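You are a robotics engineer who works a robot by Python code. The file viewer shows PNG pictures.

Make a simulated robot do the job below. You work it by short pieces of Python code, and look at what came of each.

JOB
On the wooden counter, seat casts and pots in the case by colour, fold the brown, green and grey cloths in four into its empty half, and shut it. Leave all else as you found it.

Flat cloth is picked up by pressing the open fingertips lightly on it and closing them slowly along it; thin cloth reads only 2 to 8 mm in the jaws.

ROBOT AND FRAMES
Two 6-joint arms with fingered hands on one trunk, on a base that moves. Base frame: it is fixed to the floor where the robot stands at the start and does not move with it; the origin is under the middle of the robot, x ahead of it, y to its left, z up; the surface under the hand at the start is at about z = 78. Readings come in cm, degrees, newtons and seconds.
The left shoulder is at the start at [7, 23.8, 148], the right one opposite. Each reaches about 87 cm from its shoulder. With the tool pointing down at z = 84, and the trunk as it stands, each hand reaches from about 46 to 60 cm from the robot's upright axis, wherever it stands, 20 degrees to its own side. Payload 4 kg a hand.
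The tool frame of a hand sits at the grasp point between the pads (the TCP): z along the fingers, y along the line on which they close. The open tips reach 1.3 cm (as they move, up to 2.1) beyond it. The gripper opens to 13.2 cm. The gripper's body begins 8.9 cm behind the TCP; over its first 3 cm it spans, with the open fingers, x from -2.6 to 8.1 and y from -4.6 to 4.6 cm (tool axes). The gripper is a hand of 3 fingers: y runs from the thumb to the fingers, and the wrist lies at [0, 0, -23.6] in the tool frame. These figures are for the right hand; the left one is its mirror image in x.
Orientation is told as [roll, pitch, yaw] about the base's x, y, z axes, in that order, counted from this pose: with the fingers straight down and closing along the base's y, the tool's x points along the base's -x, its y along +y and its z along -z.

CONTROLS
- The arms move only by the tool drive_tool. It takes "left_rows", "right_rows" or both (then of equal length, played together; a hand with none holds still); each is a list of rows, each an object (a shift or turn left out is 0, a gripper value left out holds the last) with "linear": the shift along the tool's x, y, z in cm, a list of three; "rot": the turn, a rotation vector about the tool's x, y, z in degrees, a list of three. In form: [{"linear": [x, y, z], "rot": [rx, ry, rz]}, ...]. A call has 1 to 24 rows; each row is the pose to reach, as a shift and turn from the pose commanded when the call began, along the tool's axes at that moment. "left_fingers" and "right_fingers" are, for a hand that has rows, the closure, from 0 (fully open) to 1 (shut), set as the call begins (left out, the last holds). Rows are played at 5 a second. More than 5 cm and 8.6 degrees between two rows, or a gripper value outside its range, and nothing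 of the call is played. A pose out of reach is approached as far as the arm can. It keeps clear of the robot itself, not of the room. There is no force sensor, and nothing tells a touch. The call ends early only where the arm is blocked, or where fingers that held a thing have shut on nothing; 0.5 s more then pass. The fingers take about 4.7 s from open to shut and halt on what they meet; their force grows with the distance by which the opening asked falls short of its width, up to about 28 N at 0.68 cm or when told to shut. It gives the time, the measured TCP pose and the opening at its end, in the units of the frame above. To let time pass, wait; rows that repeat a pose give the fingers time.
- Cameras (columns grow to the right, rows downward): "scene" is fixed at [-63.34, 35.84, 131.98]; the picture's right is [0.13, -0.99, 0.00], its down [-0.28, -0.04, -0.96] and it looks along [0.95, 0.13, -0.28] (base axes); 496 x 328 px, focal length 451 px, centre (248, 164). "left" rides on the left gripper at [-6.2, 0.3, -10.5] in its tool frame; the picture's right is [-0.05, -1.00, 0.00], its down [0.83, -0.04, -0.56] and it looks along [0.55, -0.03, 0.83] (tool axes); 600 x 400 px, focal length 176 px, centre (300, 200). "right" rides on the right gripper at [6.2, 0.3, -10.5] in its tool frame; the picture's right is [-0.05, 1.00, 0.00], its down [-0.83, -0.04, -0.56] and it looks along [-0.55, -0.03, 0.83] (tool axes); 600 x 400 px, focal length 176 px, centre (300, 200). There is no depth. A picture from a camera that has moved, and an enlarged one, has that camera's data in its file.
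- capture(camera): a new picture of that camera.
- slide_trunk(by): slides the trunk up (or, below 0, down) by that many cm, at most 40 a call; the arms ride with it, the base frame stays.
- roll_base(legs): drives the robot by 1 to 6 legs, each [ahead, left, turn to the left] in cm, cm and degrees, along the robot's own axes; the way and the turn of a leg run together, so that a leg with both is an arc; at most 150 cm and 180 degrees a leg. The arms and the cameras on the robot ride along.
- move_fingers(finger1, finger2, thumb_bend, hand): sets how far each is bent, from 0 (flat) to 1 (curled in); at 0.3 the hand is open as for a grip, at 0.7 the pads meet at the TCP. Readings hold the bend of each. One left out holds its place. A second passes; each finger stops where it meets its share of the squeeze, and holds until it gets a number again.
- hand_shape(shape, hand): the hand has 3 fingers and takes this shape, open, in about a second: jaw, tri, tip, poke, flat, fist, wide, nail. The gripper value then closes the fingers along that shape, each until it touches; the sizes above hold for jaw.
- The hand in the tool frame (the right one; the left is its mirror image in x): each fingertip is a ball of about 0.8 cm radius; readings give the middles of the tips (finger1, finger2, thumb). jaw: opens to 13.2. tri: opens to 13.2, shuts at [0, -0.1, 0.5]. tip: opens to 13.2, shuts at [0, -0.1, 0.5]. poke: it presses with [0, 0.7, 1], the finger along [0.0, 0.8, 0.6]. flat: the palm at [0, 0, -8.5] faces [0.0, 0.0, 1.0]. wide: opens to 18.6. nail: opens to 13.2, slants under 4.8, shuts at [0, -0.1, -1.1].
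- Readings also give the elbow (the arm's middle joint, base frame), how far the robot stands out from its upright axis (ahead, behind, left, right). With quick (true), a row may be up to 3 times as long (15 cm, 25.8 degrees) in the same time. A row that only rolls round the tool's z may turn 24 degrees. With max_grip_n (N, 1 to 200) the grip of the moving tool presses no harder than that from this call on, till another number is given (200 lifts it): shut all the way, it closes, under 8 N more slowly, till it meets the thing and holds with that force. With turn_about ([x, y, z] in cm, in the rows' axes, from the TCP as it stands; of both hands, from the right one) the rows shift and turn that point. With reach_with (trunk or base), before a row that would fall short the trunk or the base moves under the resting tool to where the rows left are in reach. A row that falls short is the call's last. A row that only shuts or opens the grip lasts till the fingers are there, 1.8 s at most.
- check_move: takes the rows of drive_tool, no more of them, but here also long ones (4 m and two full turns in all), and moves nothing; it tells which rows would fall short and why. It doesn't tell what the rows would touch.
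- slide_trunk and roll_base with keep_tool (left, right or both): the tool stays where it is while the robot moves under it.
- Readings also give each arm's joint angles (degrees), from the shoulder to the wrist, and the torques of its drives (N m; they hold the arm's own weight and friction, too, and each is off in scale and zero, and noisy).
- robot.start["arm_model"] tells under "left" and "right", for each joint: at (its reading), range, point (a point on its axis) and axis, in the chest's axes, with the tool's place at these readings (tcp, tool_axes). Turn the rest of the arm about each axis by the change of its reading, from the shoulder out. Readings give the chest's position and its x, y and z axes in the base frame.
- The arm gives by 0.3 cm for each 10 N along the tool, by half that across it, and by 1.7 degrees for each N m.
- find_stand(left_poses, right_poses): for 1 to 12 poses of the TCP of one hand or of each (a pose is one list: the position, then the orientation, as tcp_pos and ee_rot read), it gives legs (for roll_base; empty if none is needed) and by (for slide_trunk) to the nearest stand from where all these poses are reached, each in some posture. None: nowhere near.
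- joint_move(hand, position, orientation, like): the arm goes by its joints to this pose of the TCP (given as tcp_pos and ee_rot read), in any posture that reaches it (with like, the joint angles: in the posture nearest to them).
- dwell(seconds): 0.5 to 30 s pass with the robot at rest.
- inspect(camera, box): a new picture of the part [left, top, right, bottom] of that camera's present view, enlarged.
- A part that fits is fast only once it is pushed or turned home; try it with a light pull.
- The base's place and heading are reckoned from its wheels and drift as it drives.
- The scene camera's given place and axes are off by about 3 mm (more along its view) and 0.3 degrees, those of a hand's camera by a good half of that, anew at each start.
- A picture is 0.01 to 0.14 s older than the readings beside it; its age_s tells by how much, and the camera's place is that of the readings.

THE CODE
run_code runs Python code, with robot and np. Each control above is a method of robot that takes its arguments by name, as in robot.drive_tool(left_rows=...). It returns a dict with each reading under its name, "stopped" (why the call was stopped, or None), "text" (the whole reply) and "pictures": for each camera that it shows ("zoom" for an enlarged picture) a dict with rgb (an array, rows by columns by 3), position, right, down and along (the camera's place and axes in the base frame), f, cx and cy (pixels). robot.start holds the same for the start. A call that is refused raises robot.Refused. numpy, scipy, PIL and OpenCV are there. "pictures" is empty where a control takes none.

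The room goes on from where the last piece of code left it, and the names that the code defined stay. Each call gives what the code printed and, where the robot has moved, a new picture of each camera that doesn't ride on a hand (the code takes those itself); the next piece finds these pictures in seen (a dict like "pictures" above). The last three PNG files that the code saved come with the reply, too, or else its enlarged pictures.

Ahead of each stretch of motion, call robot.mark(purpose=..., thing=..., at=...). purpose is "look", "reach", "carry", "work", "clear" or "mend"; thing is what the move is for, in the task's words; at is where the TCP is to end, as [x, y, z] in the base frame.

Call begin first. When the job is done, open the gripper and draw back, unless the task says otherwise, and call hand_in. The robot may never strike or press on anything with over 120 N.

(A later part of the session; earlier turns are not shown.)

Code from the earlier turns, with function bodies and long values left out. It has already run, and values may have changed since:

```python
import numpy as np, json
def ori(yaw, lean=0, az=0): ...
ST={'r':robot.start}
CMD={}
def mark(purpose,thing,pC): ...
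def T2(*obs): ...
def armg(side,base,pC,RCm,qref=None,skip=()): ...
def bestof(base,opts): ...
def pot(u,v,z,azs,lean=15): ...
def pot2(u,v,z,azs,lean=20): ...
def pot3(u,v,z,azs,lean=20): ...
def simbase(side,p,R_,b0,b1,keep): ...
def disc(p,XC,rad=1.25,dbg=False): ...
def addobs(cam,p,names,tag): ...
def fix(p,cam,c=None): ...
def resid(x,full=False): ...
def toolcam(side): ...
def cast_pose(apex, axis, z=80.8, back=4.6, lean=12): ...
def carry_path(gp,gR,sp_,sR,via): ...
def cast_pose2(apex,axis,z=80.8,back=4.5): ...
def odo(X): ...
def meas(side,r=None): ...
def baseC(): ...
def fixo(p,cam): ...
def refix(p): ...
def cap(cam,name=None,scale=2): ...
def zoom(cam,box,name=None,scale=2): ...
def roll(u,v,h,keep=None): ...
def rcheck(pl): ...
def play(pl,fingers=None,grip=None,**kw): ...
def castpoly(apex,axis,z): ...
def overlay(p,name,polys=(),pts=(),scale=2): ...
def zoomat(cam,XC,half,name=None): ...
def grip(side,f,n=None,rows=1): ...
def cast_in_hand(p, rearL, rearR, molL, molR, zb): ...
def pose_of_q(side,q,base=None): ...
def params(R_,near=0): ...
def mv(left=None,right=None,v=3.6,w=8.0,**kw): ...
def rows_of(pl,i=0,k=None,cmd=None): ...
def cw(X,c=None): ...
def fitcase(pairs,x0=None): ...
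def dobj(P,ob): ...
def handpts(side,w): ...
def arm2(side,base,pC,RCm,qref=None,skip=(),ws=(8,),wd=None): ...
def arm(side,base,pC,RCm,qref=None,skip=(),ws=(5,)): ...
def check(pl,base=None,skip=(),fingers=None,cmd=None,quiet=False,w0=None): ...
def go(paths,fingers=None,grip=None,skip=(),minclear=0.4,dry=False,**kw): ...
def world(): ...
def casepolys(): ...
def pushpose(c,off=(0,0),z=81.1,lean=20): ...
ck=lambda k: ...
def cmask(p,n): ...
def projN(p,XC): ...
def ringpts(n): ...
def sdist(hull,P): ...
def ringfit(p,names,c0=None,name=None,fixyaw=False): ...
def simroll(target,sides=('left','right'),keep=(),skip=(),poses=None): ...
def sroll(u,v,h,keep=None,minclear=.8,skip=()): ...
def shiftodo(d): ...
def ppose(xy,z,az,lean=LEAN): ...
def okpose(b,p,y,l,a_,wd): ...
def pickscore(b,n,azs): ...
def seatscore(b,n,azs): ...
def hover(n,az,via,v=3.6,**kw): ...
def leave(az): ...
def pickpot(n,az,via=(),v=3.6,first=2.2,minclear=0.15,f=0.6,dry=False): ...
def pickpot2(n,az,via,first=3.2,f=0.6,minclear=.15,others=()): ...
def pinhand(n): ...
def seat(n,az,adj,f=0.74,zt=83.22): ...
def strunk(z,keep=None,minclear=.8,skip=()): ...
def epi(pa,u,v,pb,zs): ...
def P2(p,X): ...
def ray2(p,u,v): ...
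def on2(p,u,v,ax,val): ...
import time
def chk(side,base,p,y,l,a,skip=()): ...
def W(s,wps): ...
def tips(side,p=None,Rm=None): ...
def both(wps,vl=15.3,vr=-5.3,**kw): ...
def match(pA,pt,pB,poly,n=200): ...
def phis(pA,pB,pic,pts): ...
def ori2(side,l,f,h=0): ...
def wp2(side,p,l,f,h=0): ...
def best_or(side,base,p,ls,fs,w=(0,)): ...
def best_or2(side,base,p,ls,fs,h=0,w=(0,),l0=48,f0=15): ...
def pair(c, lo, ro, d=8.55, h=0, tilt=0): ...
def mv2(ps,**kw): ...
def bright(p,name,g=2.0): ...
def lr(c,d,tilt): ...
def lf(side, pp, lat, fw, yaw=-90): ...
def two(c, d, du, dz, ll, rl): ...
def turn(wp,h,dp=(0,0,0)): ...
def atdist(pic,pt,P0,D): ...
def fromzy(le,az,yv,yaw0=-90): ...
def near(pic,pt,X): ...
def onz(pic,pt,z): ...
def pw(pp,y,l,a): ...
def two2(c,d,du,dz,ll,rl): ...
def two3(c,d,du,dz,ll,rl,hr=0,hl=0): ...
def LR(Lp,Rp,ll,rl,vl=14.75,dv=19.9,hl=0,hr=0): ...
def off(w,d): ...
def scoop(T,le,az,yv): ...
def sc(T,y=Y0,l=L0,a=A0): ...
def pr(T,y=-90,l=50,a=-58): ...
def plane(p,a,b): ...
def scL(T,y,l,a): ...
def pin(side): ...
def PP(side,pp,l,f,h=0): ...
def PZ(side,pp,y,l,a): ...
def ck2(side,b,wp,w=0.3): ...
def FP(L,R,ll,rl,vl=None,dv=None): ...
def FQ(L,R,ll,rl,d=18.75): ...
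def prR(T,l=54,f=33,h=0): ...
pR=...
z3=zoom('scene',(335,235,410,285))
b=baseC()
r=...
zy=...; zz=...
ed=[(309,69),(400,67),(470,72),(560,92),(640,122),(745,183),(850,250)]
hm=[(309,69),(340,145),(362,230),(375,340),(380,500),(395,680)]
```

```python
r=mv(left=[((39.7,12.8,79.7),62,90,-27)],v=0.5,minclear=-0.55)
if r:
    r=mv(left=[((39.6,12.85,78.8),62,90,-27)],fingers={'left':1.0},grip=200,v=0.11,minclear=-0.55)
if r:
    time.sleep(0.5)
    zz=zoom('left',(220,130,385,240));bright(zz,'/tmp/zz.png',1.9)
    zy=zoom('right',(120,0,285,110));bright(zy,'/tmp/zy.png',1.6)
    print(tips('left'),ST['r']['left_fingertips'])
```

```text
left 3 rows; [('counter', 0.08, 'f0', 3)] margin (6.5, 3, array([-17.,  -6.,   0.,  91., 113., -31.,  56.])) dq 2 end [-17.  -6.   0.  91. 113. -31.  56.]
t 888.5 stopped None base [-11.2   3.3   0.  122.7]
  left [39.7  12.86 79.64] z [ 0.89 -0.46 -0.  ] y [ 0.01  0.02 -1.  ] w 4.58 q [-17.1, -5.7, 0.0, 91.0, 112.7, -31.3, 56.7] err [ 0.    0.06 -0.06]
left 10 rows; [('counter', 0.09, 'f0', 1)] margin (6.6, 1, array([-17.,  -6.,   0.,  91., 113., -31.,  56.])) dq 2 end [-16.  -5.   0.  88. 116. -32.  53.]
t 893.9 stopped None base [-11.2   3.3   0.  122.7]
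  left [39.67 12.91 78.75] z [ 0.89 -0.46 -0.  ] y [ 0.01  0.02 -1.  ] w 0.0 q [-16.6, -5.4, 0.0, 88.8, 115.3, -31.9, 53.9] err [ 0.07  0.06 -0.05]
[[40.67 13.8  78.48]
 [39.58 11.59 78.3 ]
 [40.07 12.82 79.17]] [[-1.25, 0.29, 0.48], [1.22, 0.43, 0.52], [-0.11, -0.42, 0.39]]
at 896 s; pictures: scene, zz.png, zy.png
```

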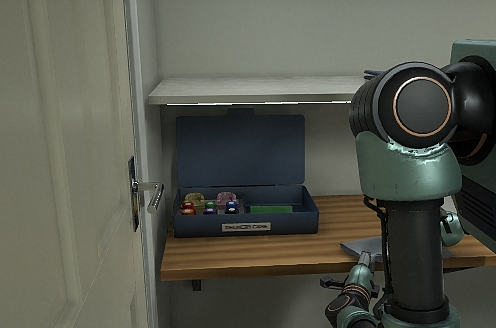

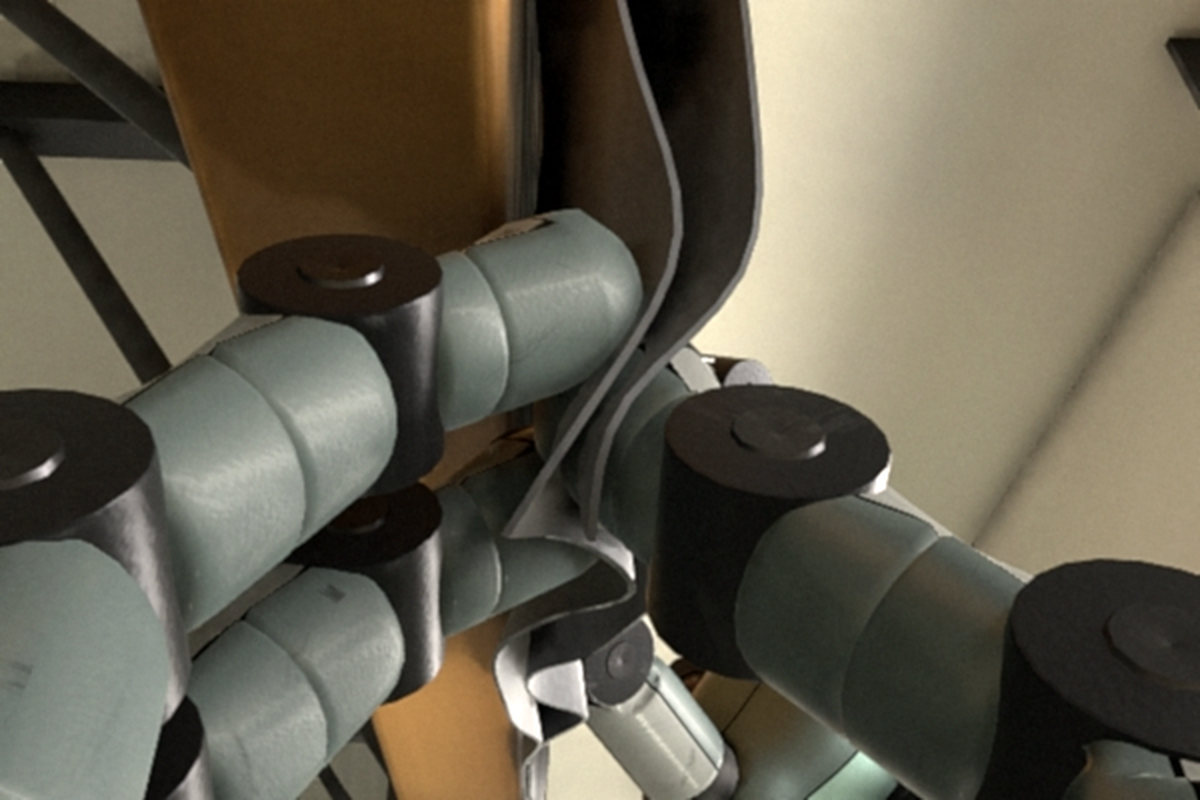

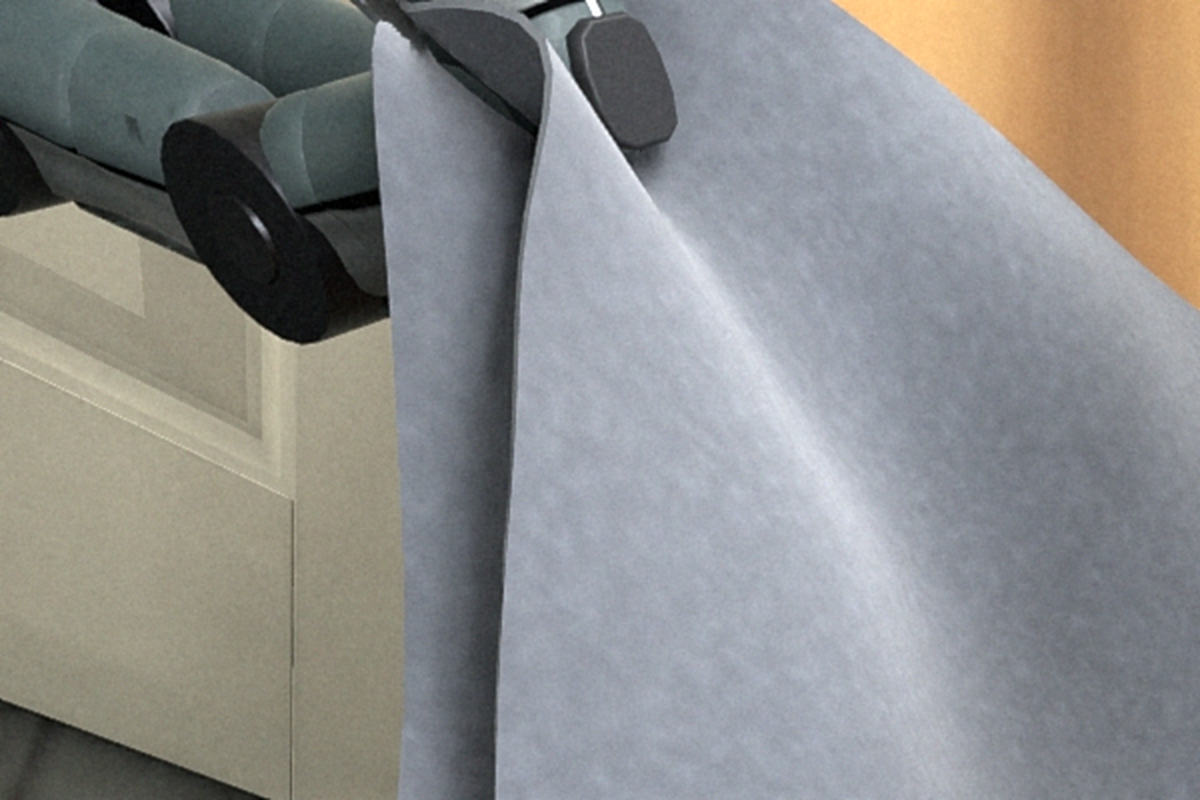

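```python
mark('carry','grey cloth',(34.5,12.3,87))
pc=CMD['left'][0]
r=mv(left=[((39.6,12.85,79.0),61,90,-27),((39.4,12.6,83),42,80,-33),((38.8,11.8,90),-12,64,-46),((36.5,11.3,97),-58,54,-56),((34.2,11.7,95.5),-78,45,-66),((34.3,12.3,87),-78,40,-70)],
     right=[prR((48.6,-0.3,81.8),54,36),((43,-5,84.2),-96,60,64),((37,-8.5,84.5),-92,63,66),((34,-9,84),-92,65,67),((33,-8.5,83.3),-95,68,67),((32.2,-6.5,82.5),-100,72,66)],fingers={'right':1-3.6/13.2},v=3.0,w=8.3,minclear=-0.6)
if r:
    time.sleep(0.8)
    z3=zoom('scene',(330,200,496,328));bright(z3,'/tmp/z3.png',2.2)
    pL=cap('left');bright(pL,'/tmp/L.png',1.6);pR=cap('right');bright(pR,'/tmp/R.png',1.6)
    print(ST['r']['left_fingertips'])
```

```text
left 22 rows; [('counter', 0.2, 'f0', 1)] margin (7.0, 1, array([-17.,  -5.,   0.,  89., 116., -32.,  53.])) dq 16 end [   4.   -1.    0.  118.   37. -103.   27.]
right 22 rows; [('counter', 0.78, 'th0', 1)] margin (12.7, 1, array([ 17.,  -3.,   0.,  75.,  57., -69., -30.])) dq 12 end [-13.  14.   0. 105.  83. -64.  -3.]
t 902.1 stopped None base [-11.2   3.2   0.  122.7]
  left [34.32 12.27 86.9 ] z [ 0.22 -0.61 -0.76] y [0.97 0.23 0.09] w 0.0 q [3.6, -1.1, 0.0, 118.1, 37.5, -102.8, 26.5] err [ 0.02 -0.03 -0.1 ]
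  right [32.21 -6.57 82.4 ] z [ 0.38  0.87 -0.31] y [ 0.92 -0.32  0.23] w 3.55 q [-13.3, 14.3, 0.0, 105.4, 83.0, -64.3, -3.1] err [ 0.01 -0.07 -0.1 ]
[[-1.25, 0.29, 0.48], [1.24, 0.53, 0.57], [0.04, -0.31, 0.32]]
at 905 s; pictures: scene, z3.png, L.png, R.png
```

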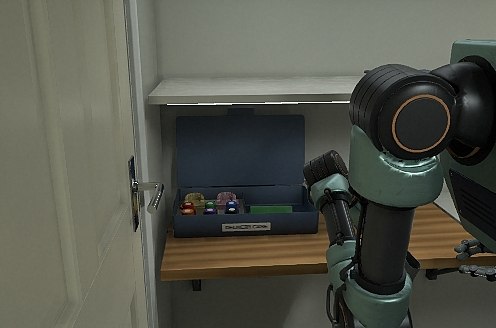

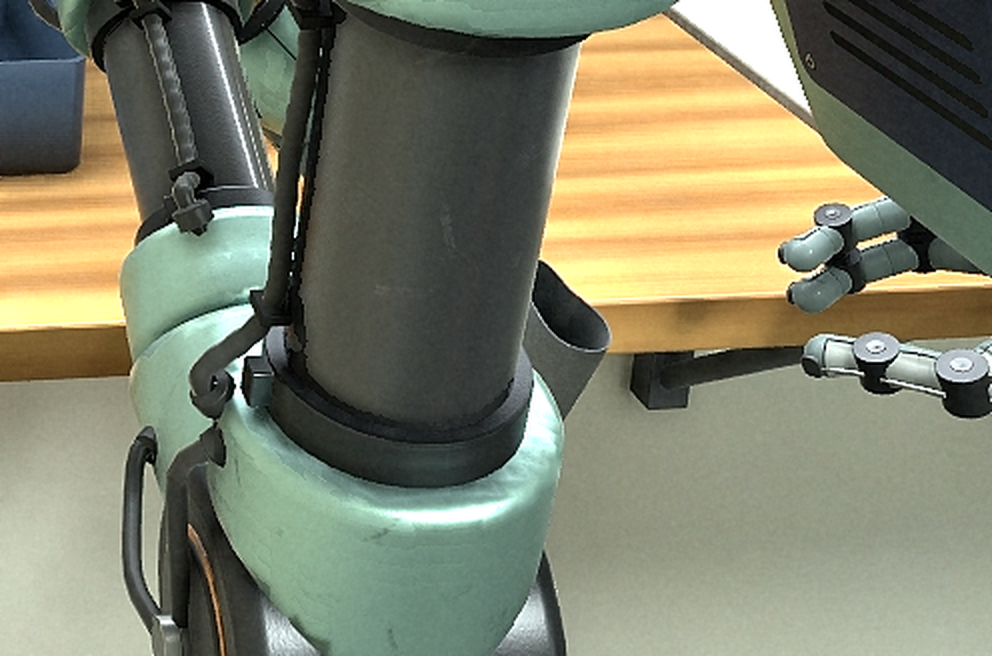

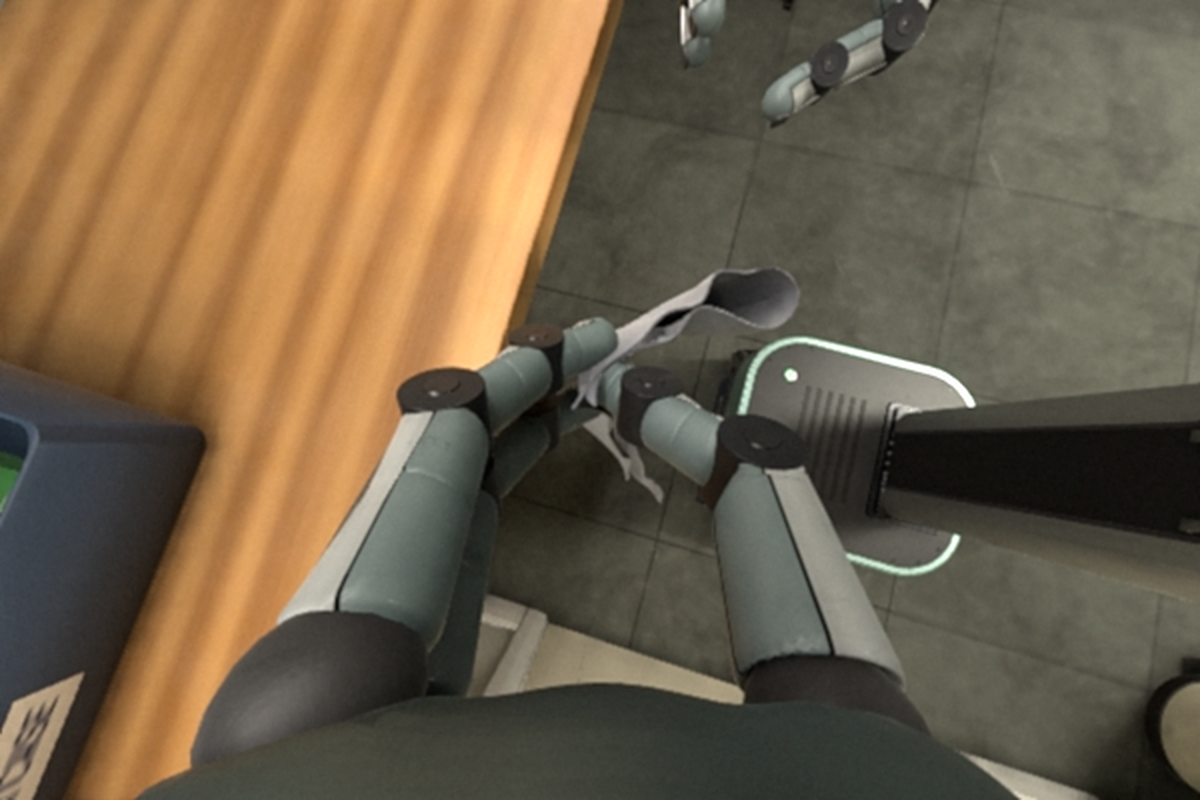

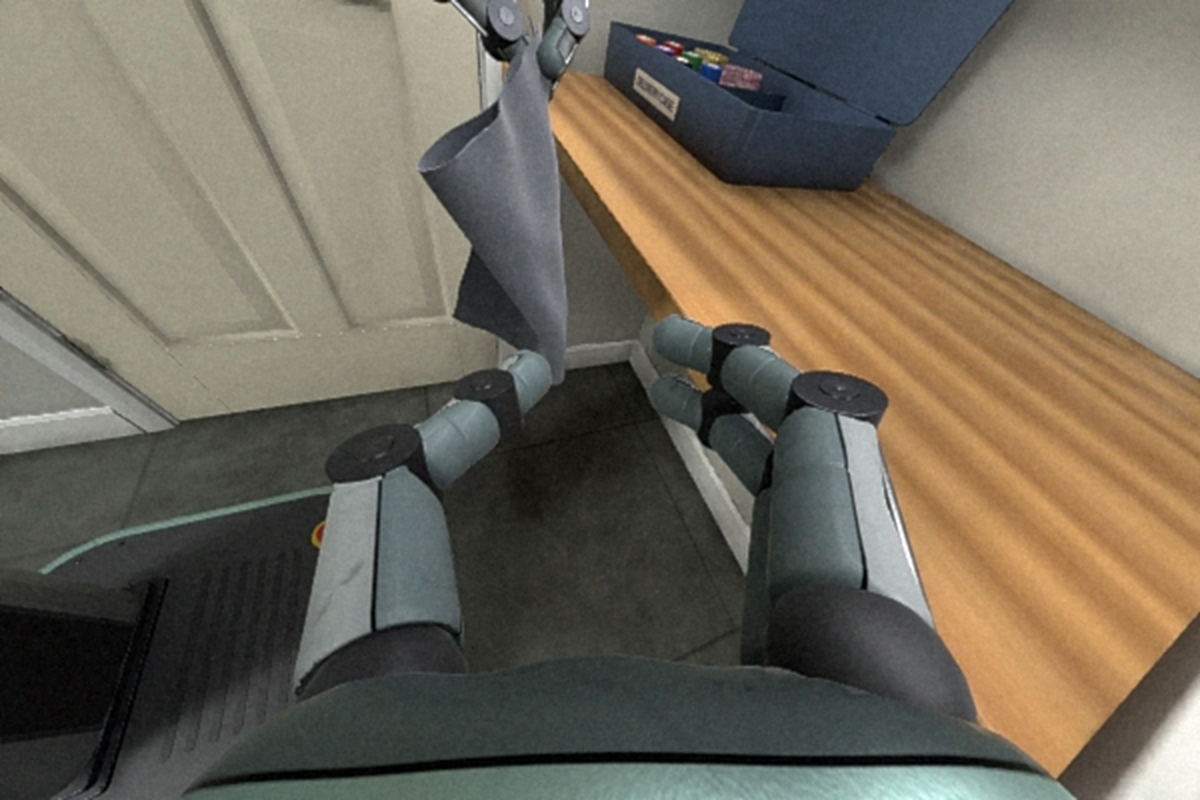

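```python
zz=zoom('left',(280,115,430,215));bright(zz,'/tmp/zz.png',1.9)
zy=zoom('right',(170,0,350,120));bright(zy,'/tmp/zy.png',2.0)
print('apex',T2((pL,798,285),(pR,420,168)),T2((pL,790,273),(z3,610,338)),'neck',T2((pL,708,300),(pR,498,104)))
print('bottom',T2((pL,662,500),(pR,455,315)))
print(pin('left'))
```

```text
apex (array([27.82,  5.83, 83.97]), [0.06, 0.06]) (array([28.15,  5.34, 83.87]), [0.0, 0.0]) neck (array([31.66,  8.31, 85.99]), [0.19, 0.19])
bottom (array([28.26, 18.3 , 65.34]), [0.23, 0.23])
[34.46 12.04 86.57]
at 905 s; pictures: zz.png, zy.png
```

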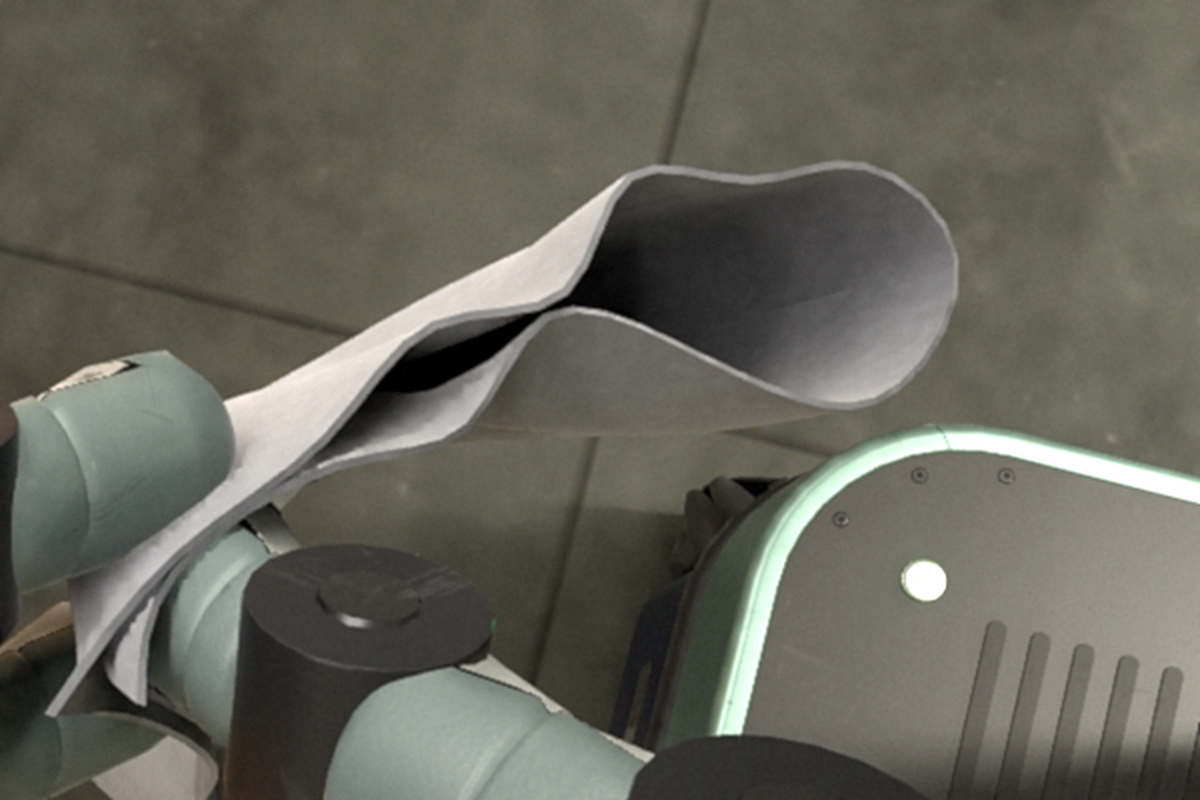

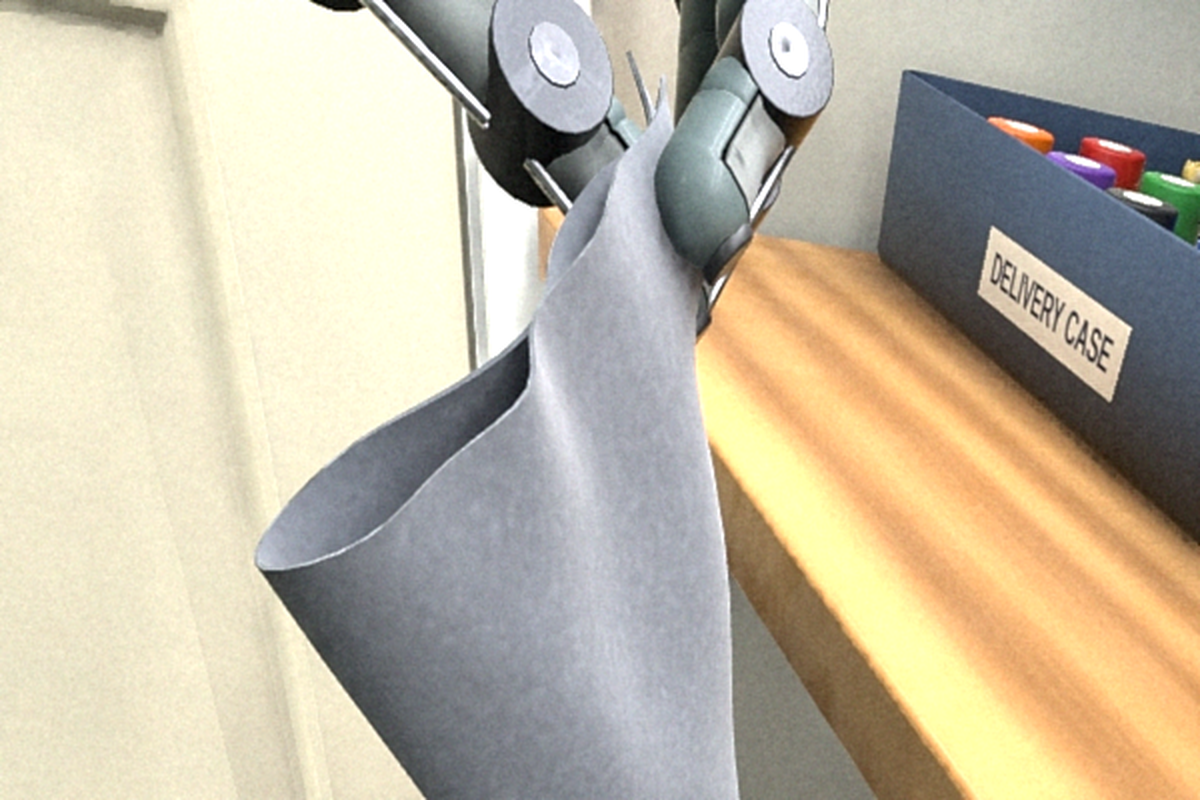

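```python
b=baseC()
for o_ in ((-46,42,-45),(-46,41,-50),(-44,40,-55)):
    w_=pw((35,12.3,86.5),*o_);print(o_,ck2('left',b,w_),ori(*o_)[:,1].round(2))
for o_ in ((-95,72,66),(-88,75,68),(-85,70,72)):
    w_=pw((33.3,5.6,83.4),*o_);print(o_,ck2('right',b,w_,4.2),ori(*o_)[:,1].round(2))
mark('reach','grey cloth',(33.3,5.3,83.4))
r=mv(left=[pw((35,12.3,86.5),-45,41,-50)],right=[((30.2,-2.3,84.9),-108,74,67)],fingers={'right':1-4.2/13.2},v=1.5,w=5)
if r:
    time.sleep(1.2)
    pL=cap('left');pR=cap('right')
    zz=zoom('left',(250,115,430,235));bright(zz,'/tmp/zz.png',1.9)
    zy=zoom('right',(170,30,440,210));bright(zy,'/tmp/zy.png',2.0)
```

```text
(-46, 42, -45) (-5.9, 'counter', 9.33, 'f0') [0.72 0.7  0.01]
(-46, 41, -50) (0.5, 'counter', 9.3, 'f0') [ 0.73  0.68 -0.05]
(-44, 40, -55) (5.4, 'counter', 9.31, 'f0') [ 0.72  0.68 -0.12]
(-95, 72, 66) (-5.7, 'counter', 6.76, 'f0') [ 0.9  -0.29  0.31]
(-88, 75, 68) (-1.5, 'counter', 6.89, 'f0') [ 0.89 -0.24  0.39]
(-85, 70, 72) (-2.0, 'counter', 6.8, 'f0') [ 0.92 -0.16  0.37]
left 8 rows; [] margin (0.5, 8, array([ -4.,  -9.,   0., 126.,  23., -94.,  50.])) dq 4 end [ -4.  -9.   0. 126.  23. -94.  50.]
right 8 rows; [] margin (29.3, 8, array([-16.,   6.,   0., 112.,  76., -67.,   8.])) dq 2 end [-16.   6.   0. 112.  76. -67.   8.]
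t 906.6 stopped None base [-11.2   3.2   0.  122.7]
  left [34.84 12.59 86.86] z [ 0.42 -0.5  -0.76] y [ 0.72  0.69 -0.06] w 0.0 q [-4.0, -9.1, 0.0, 125.7, 22.5, -94.6, 49.5] err [ 0.08  0.02 -0.06]
  right [30.2  -2.32 84.83] z [ 0.37  0.89 -0.28] y [ 0.93 -0.36  0.09] w 4.15 q [-16.2, 6.8, 0.0, 111.9, 76.7, -67.4, 7.9] err [ 0.   -0.02 -0.07]
at 907 s; pictures: scene, zz.png, zy.png
```

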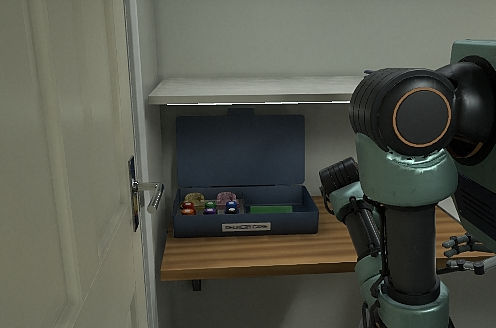

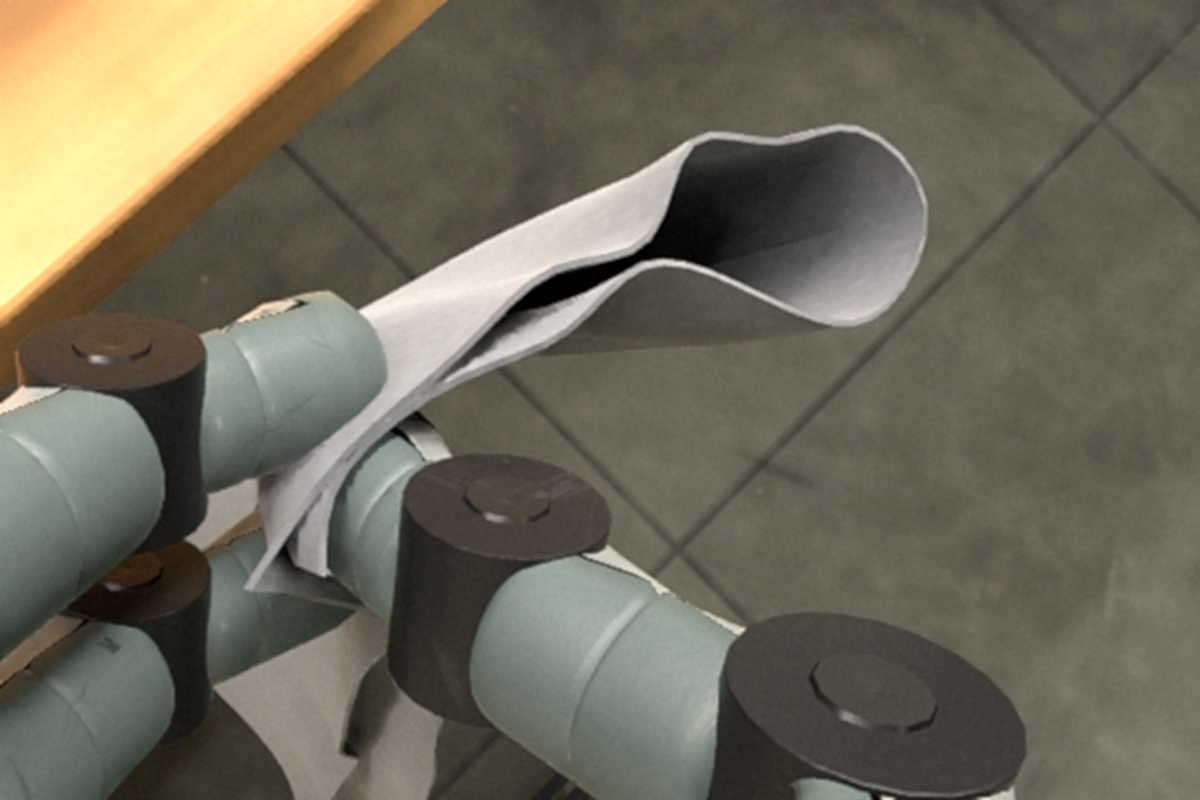

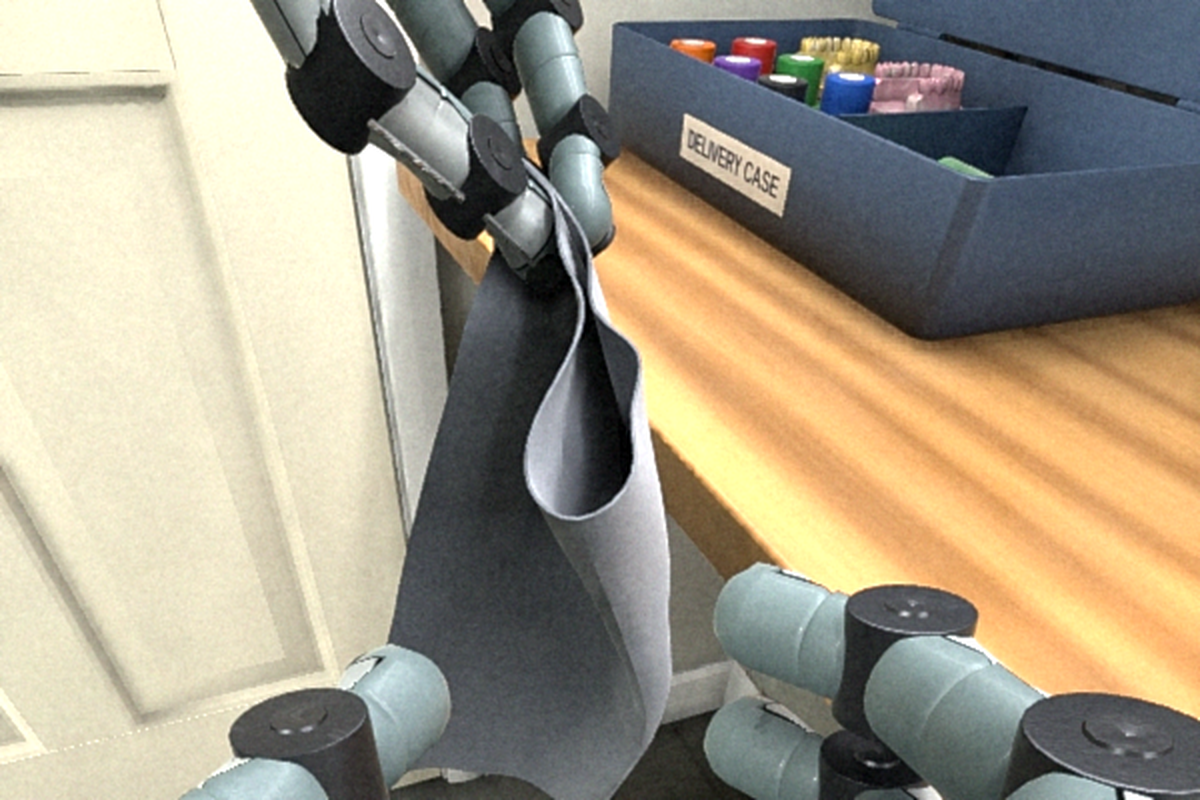

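```python
polyF=[(590,270),(595,310),(638,355),(635,420),(632,470),(610,505),(575,518)];polyN=[(575,518),(545,508),(527,470),(535,420),(560,370),(582,320),(570,270)]
for p in [(650,240),(712,135),(780,140),(845,128),(900,160),(926,210)]: print('F',p,match(zz,p,zy,polyF))
for p in [(926,210),(905,285),(850,322),(760,292),(660,262),(560,335)]: print('N',p,match(zz,p,zy,polyN))
print(pin('left'))
b=baseC()
for o_ in ((-100,76,76),(-95,78,74),(-105,80,78),(-100,80,70)):
    w_=pw((33.2,5.6,82.6),*o_);print(o_,ck2('right',b,w_,4.2),ori(*o_)[:,1].round(2))
```

```text
F (650, 240) (array([34.77,  5.97, 82.69]), 0.0, (np.float64(611.0), np.float64(504.0)))
F (712, 135) (array([35.  ,  6.7 , 86.44]), 0.0, (np.float64(619.0), np.float64(335.0)))
F (780, 140) (array([34.42,  6.54, 86.98]), 0.0, (np.float64(599.0), np.float64(314.0)))
F (845, 128) (array([34.01,  3.93, 84.51]), 0.0, (np.float64(623.0), np.float64(485.0)))
F (900, 160) (array([33.19,  3.51, 84.29]), 0.0, (np.float64(595.0), np.float64(511.0)))
F (926, 210) (array([32.6 ,  3.58, 84.17]), 0.16, (np.float64(575.0), np.float64(518.0)))
N (926, 210) (array([32.67,  5.13, 86.04]), 0.0, (np.float64(546.0), np.float64(399.0)))
N (905, 285) (array([32.09,  4.95, 84.63]), 0.08, (np.float64(527.0), np.float64(470.0)))
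N (850, 322) (array([32.25,  5.59, 84.25]), 0.14, (np.float64(527.0), np.float64(470.0)))
N (760, 292) (array([33.15,  5.53, 83.05]), 0.0, (np.float64(557.0), np.float64(512.0)))
N (660, 262) (array([34.38,  7.89, 85.88]), 0.0, (np.float64(572.0), np.float64(343.0)))
N (560, 335) (array([34.59,  8.97, 84.93]), 0.0, (np.float64(563.0), np.float64(364.0)))
[35.05 12.35 86.47]
(-100, 76, 76) (5.0, 'counter', 5.67, 'f1') [ 0.97 -0.22  0.07]
(-95, 78, 74) (4.9, 'counter', 5.95, 'f0') [ 0.95 -0.23  0.19]
(-105, 80, 78) (7.7, 'counter', 5.24, 'f1') [ 0.97 -0.22 -0.05]
(-100, 80, 70) (3.3, 'table', 5.76, 'wrist') [ 0.94 -0.31  0.17]
at 907 s; pictures: none, as the robot has not moved
```

```python
wR=pw((33.9,5.75,83.45),-99,78,74)
r=mv(right=[((32.3,1.2,84.0),-102,77,72),wR],v=1.5)
if r:
    time.sleep(0.4)
    zz=zoom('left',(270,90,450,210));bright(zz,'/tmp/zz.png',1.9)
    zy=zoom('right',(200,100,410,240));bright(zy,'/tmp/zy.png',2.0)
    print(tips('right'))
```

```text
right 7 rows; [] margin (4.2, 7, array([ -5.,  -7.,   0.,  96.,  71., -75.,  -3.])) dq 4 end [ -5.  -7.   0.  96.  71. -75.  -3.]
t 909.4 stopped None base [-11.2   3.3   0.  122.7]
  right [33.78  5.18 83.46] z [ 0.27  0.94 -0.21] y [ 0.96 -0.25  0.12] w 4.15 q [-5.2, -6.3, 0.0, 96.5, 71.0, -75.5, -2.4] err [ 0.03 -0.05 -0.1 ]
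[[36.62  5.21 84.84]
 [36.69  4.76 82.54]
 [30.93  6.35 82.96]]
at 909 s; pictures: scene, zz.png, zy.png
```

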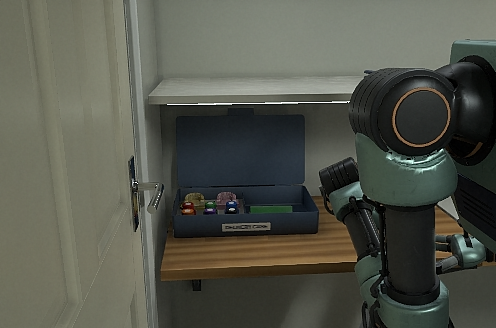

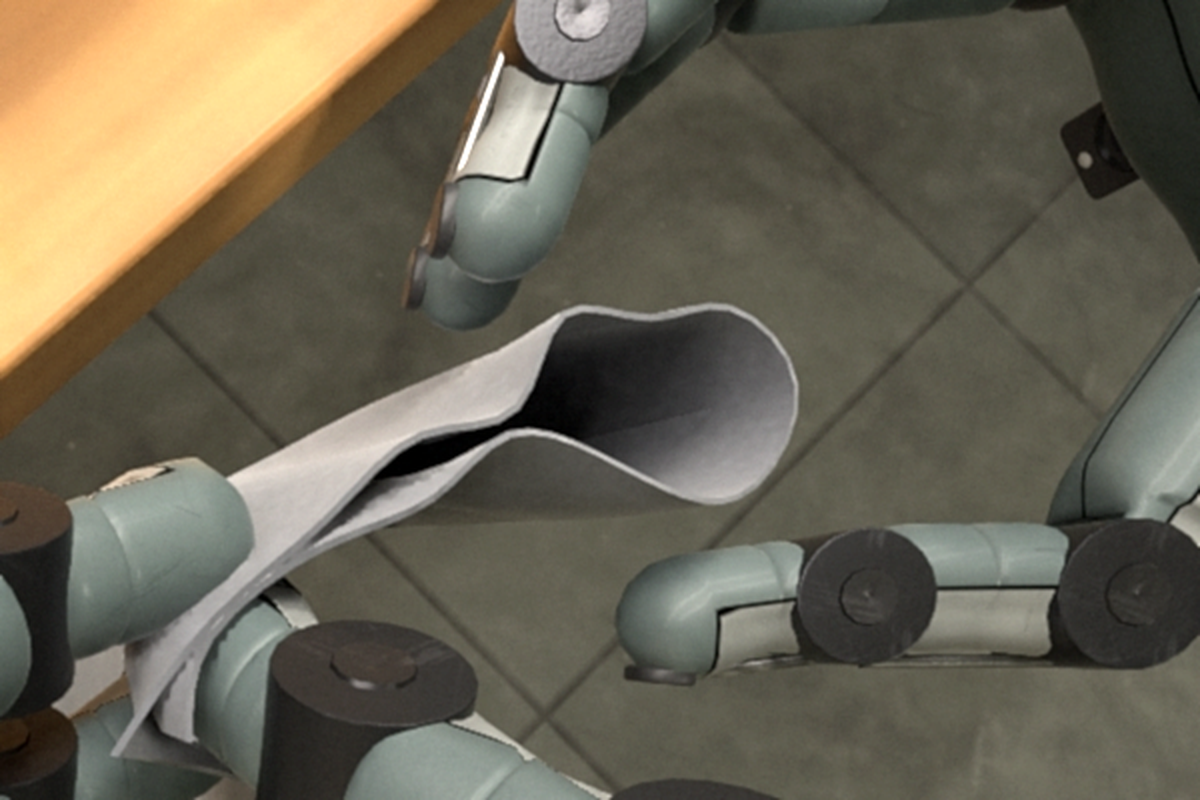

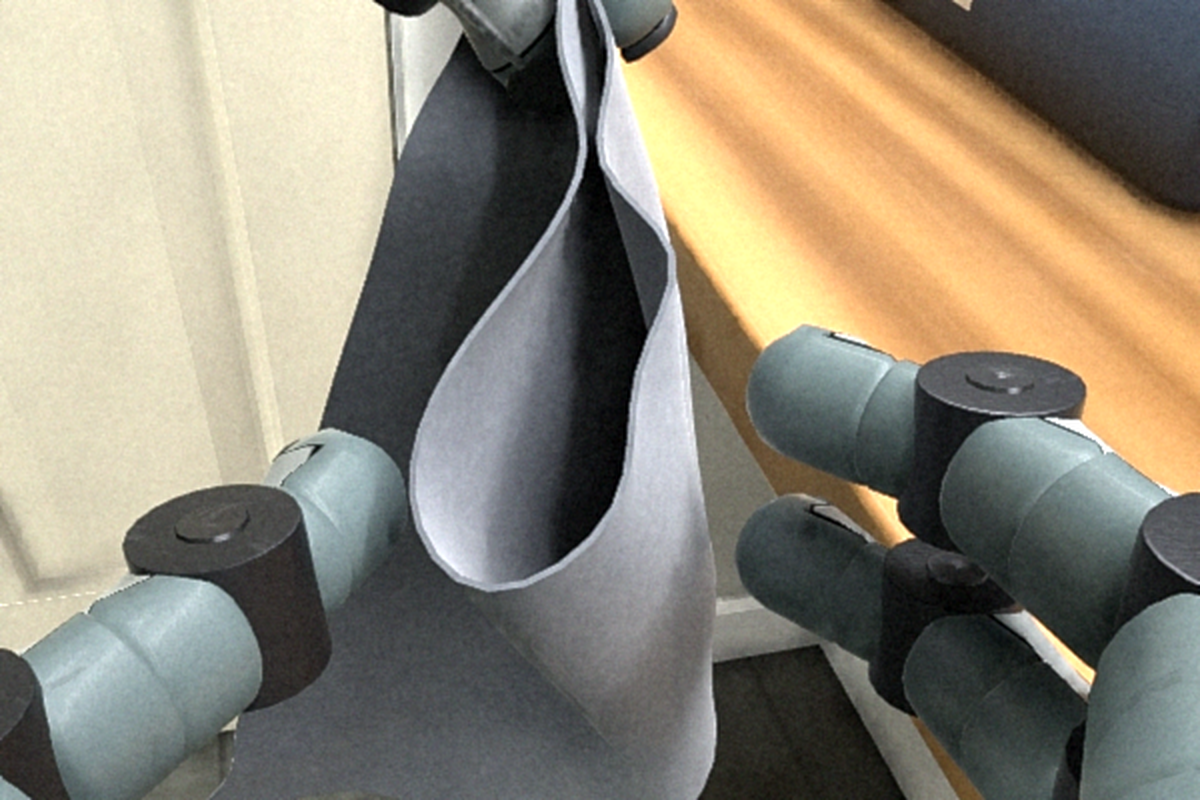

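```python
r=grip('right',1.0,200,rows=2)
time.sleep(0.5)
zz=zoom('left',(270,90,450,210));bright(zz,'/tmp/zz.png',1.9)
zy=zoom('right',(200,100,410,240));bright(zy,'/tmp/zy.png',2.0)
print(pin('left'),pin('right'),np.linalg.norm(pin('left')-pin('right')),ST['r']['left_fingertips'])
```

```text
t 912.2 right w 0.0 tips [[1.21, 0.44, 0.43], [-1.18, 0.26, 0.6], [-0.02, -0.58, 0.45]] pos [33.79  5.19 83.46]
[35.05 12.37 86.44] [33.81  5.67 83.34] 7.48541289776322 [[-1.19, 0.41, 0.58], [1.22, 0.25, 0.63], [0.0, -0.33, 0.4]]
at 913 s; pictures: scene, zz.png, zy.png
```

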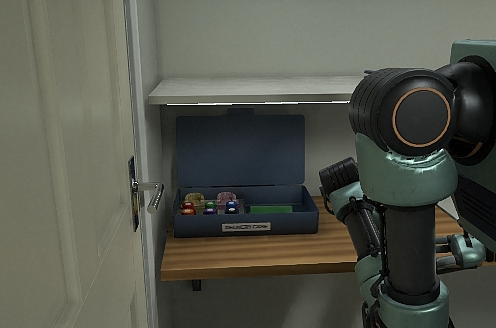

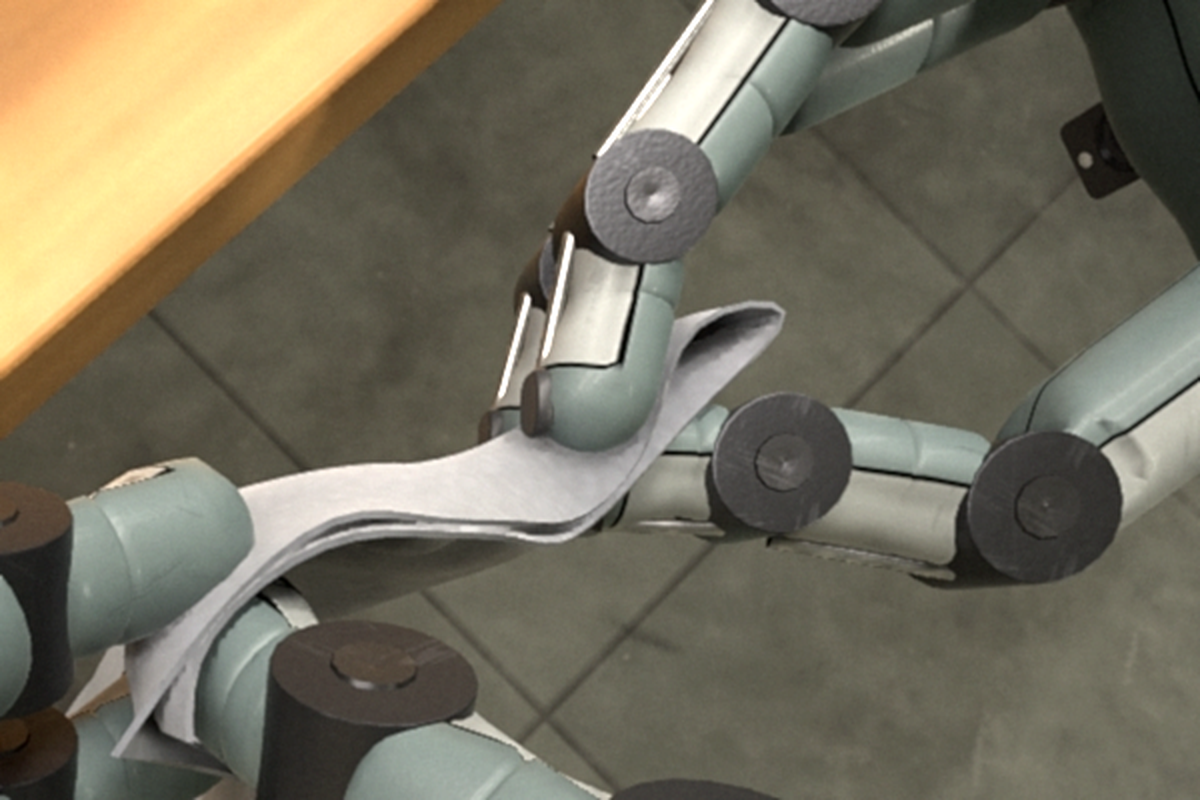

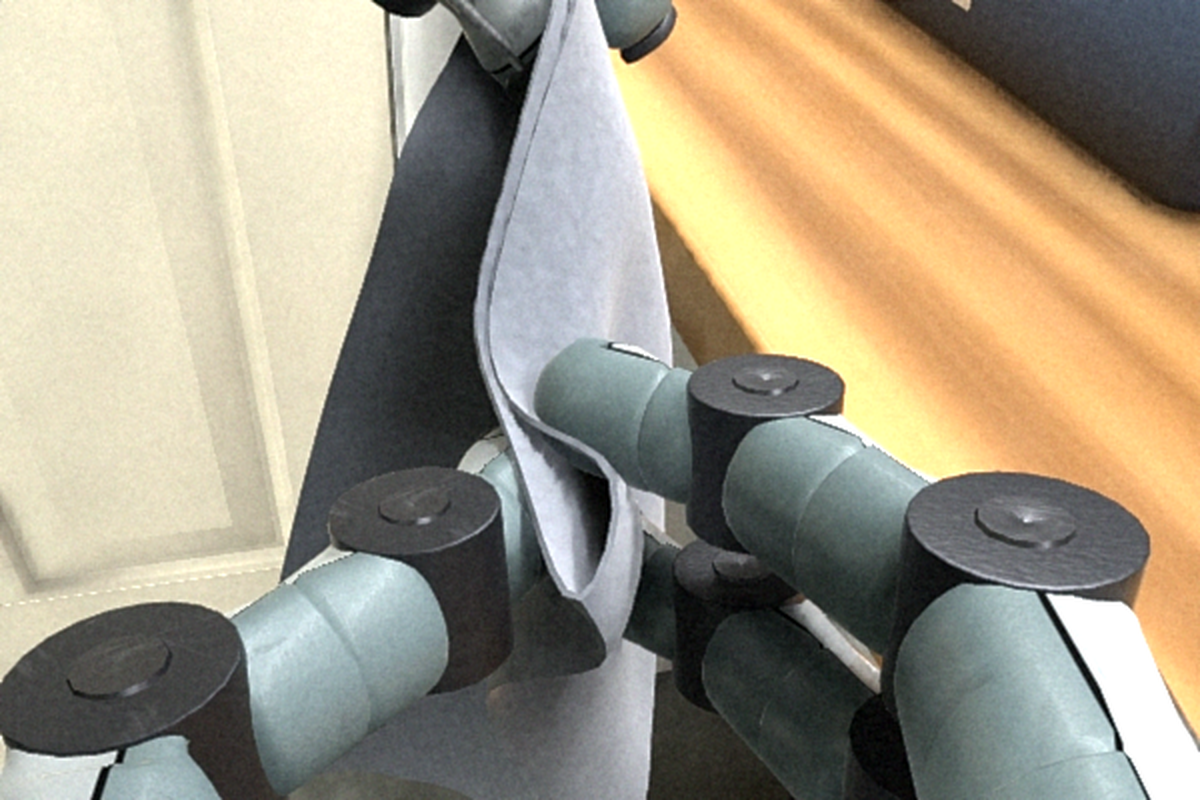

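```python
mark('carry','grey cloth',(76.6,30.4,90))
r=mv2([pair((34.4,8.2,87.5),(38,14),(66,11),d=7.7,h=-4,tilt=18),pair((35,5.4,96),(46,24),(60,14),d=7.85,h=-4,tilt=3),pair((35,5.1,102.6),(45,37),(62,22),d=7.9,h=-4)],v=2.6)
if r:
    time.sleep(0.8)
    pL=cap('left');bright(pL,'/tmp/L.png',1.7);pR=cap('right');bright(pR,'/tmp/R.png',1.7)
    print(pin('left'),pin('right'),ST['r']['left_fingertips'],ST['r']['right_fingertips'])
```

```text
left 14 rows; [] margin (1.5, 1, array([ -3.,  -8.,   0., 125.,  24., -95.,  48.])) dq 8 end [  13.   -0.    0.  132.   49. -104.   11.]
right 14 rows; [] margin (4.3, 6, array([  0.,  -7.,   0., 102.,  60., -87.,   3.])) dq 4 end [  12.   -3.    0.  125.   59. -100.   23.]
t 916.4 stopped None base [-11.1   3.3   0.  122.7]
  left [ 35.18   9.39 102.92] z [ 0.37 -0.74 -0.56] y [ 0.8  -0.06  0.6 ] w 0.0 q [12.9, -1.0, 0.0, 132.3, 48.7, -105.0, 11.1] err [ 0.11 -0.06  0.01]
  right [ 34.6    0.6  102.73] z [ 0.24  0.87 -0.44] y [ 0.93 -0.07  0.37] w 0.0 q [11.9, -2.2, 0.0, 125.5, 59.5, -100.3, 23.4] err [ 0.01 -0.08 -0.11]
[ 35.41   9.04 102.67] [ 34.58   1.02 102.48] [[-1.17, 0.31, 0.49], [1.24, 0.56, 0.63], [0.0, -0.33, 0.4]] [[1.18, 0.35, 0.47], [-1.18, 0.26, 0.6], [0.03, -0.59, 0.4]]
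at 917 s; pictures: scene, L.png, R.png
```

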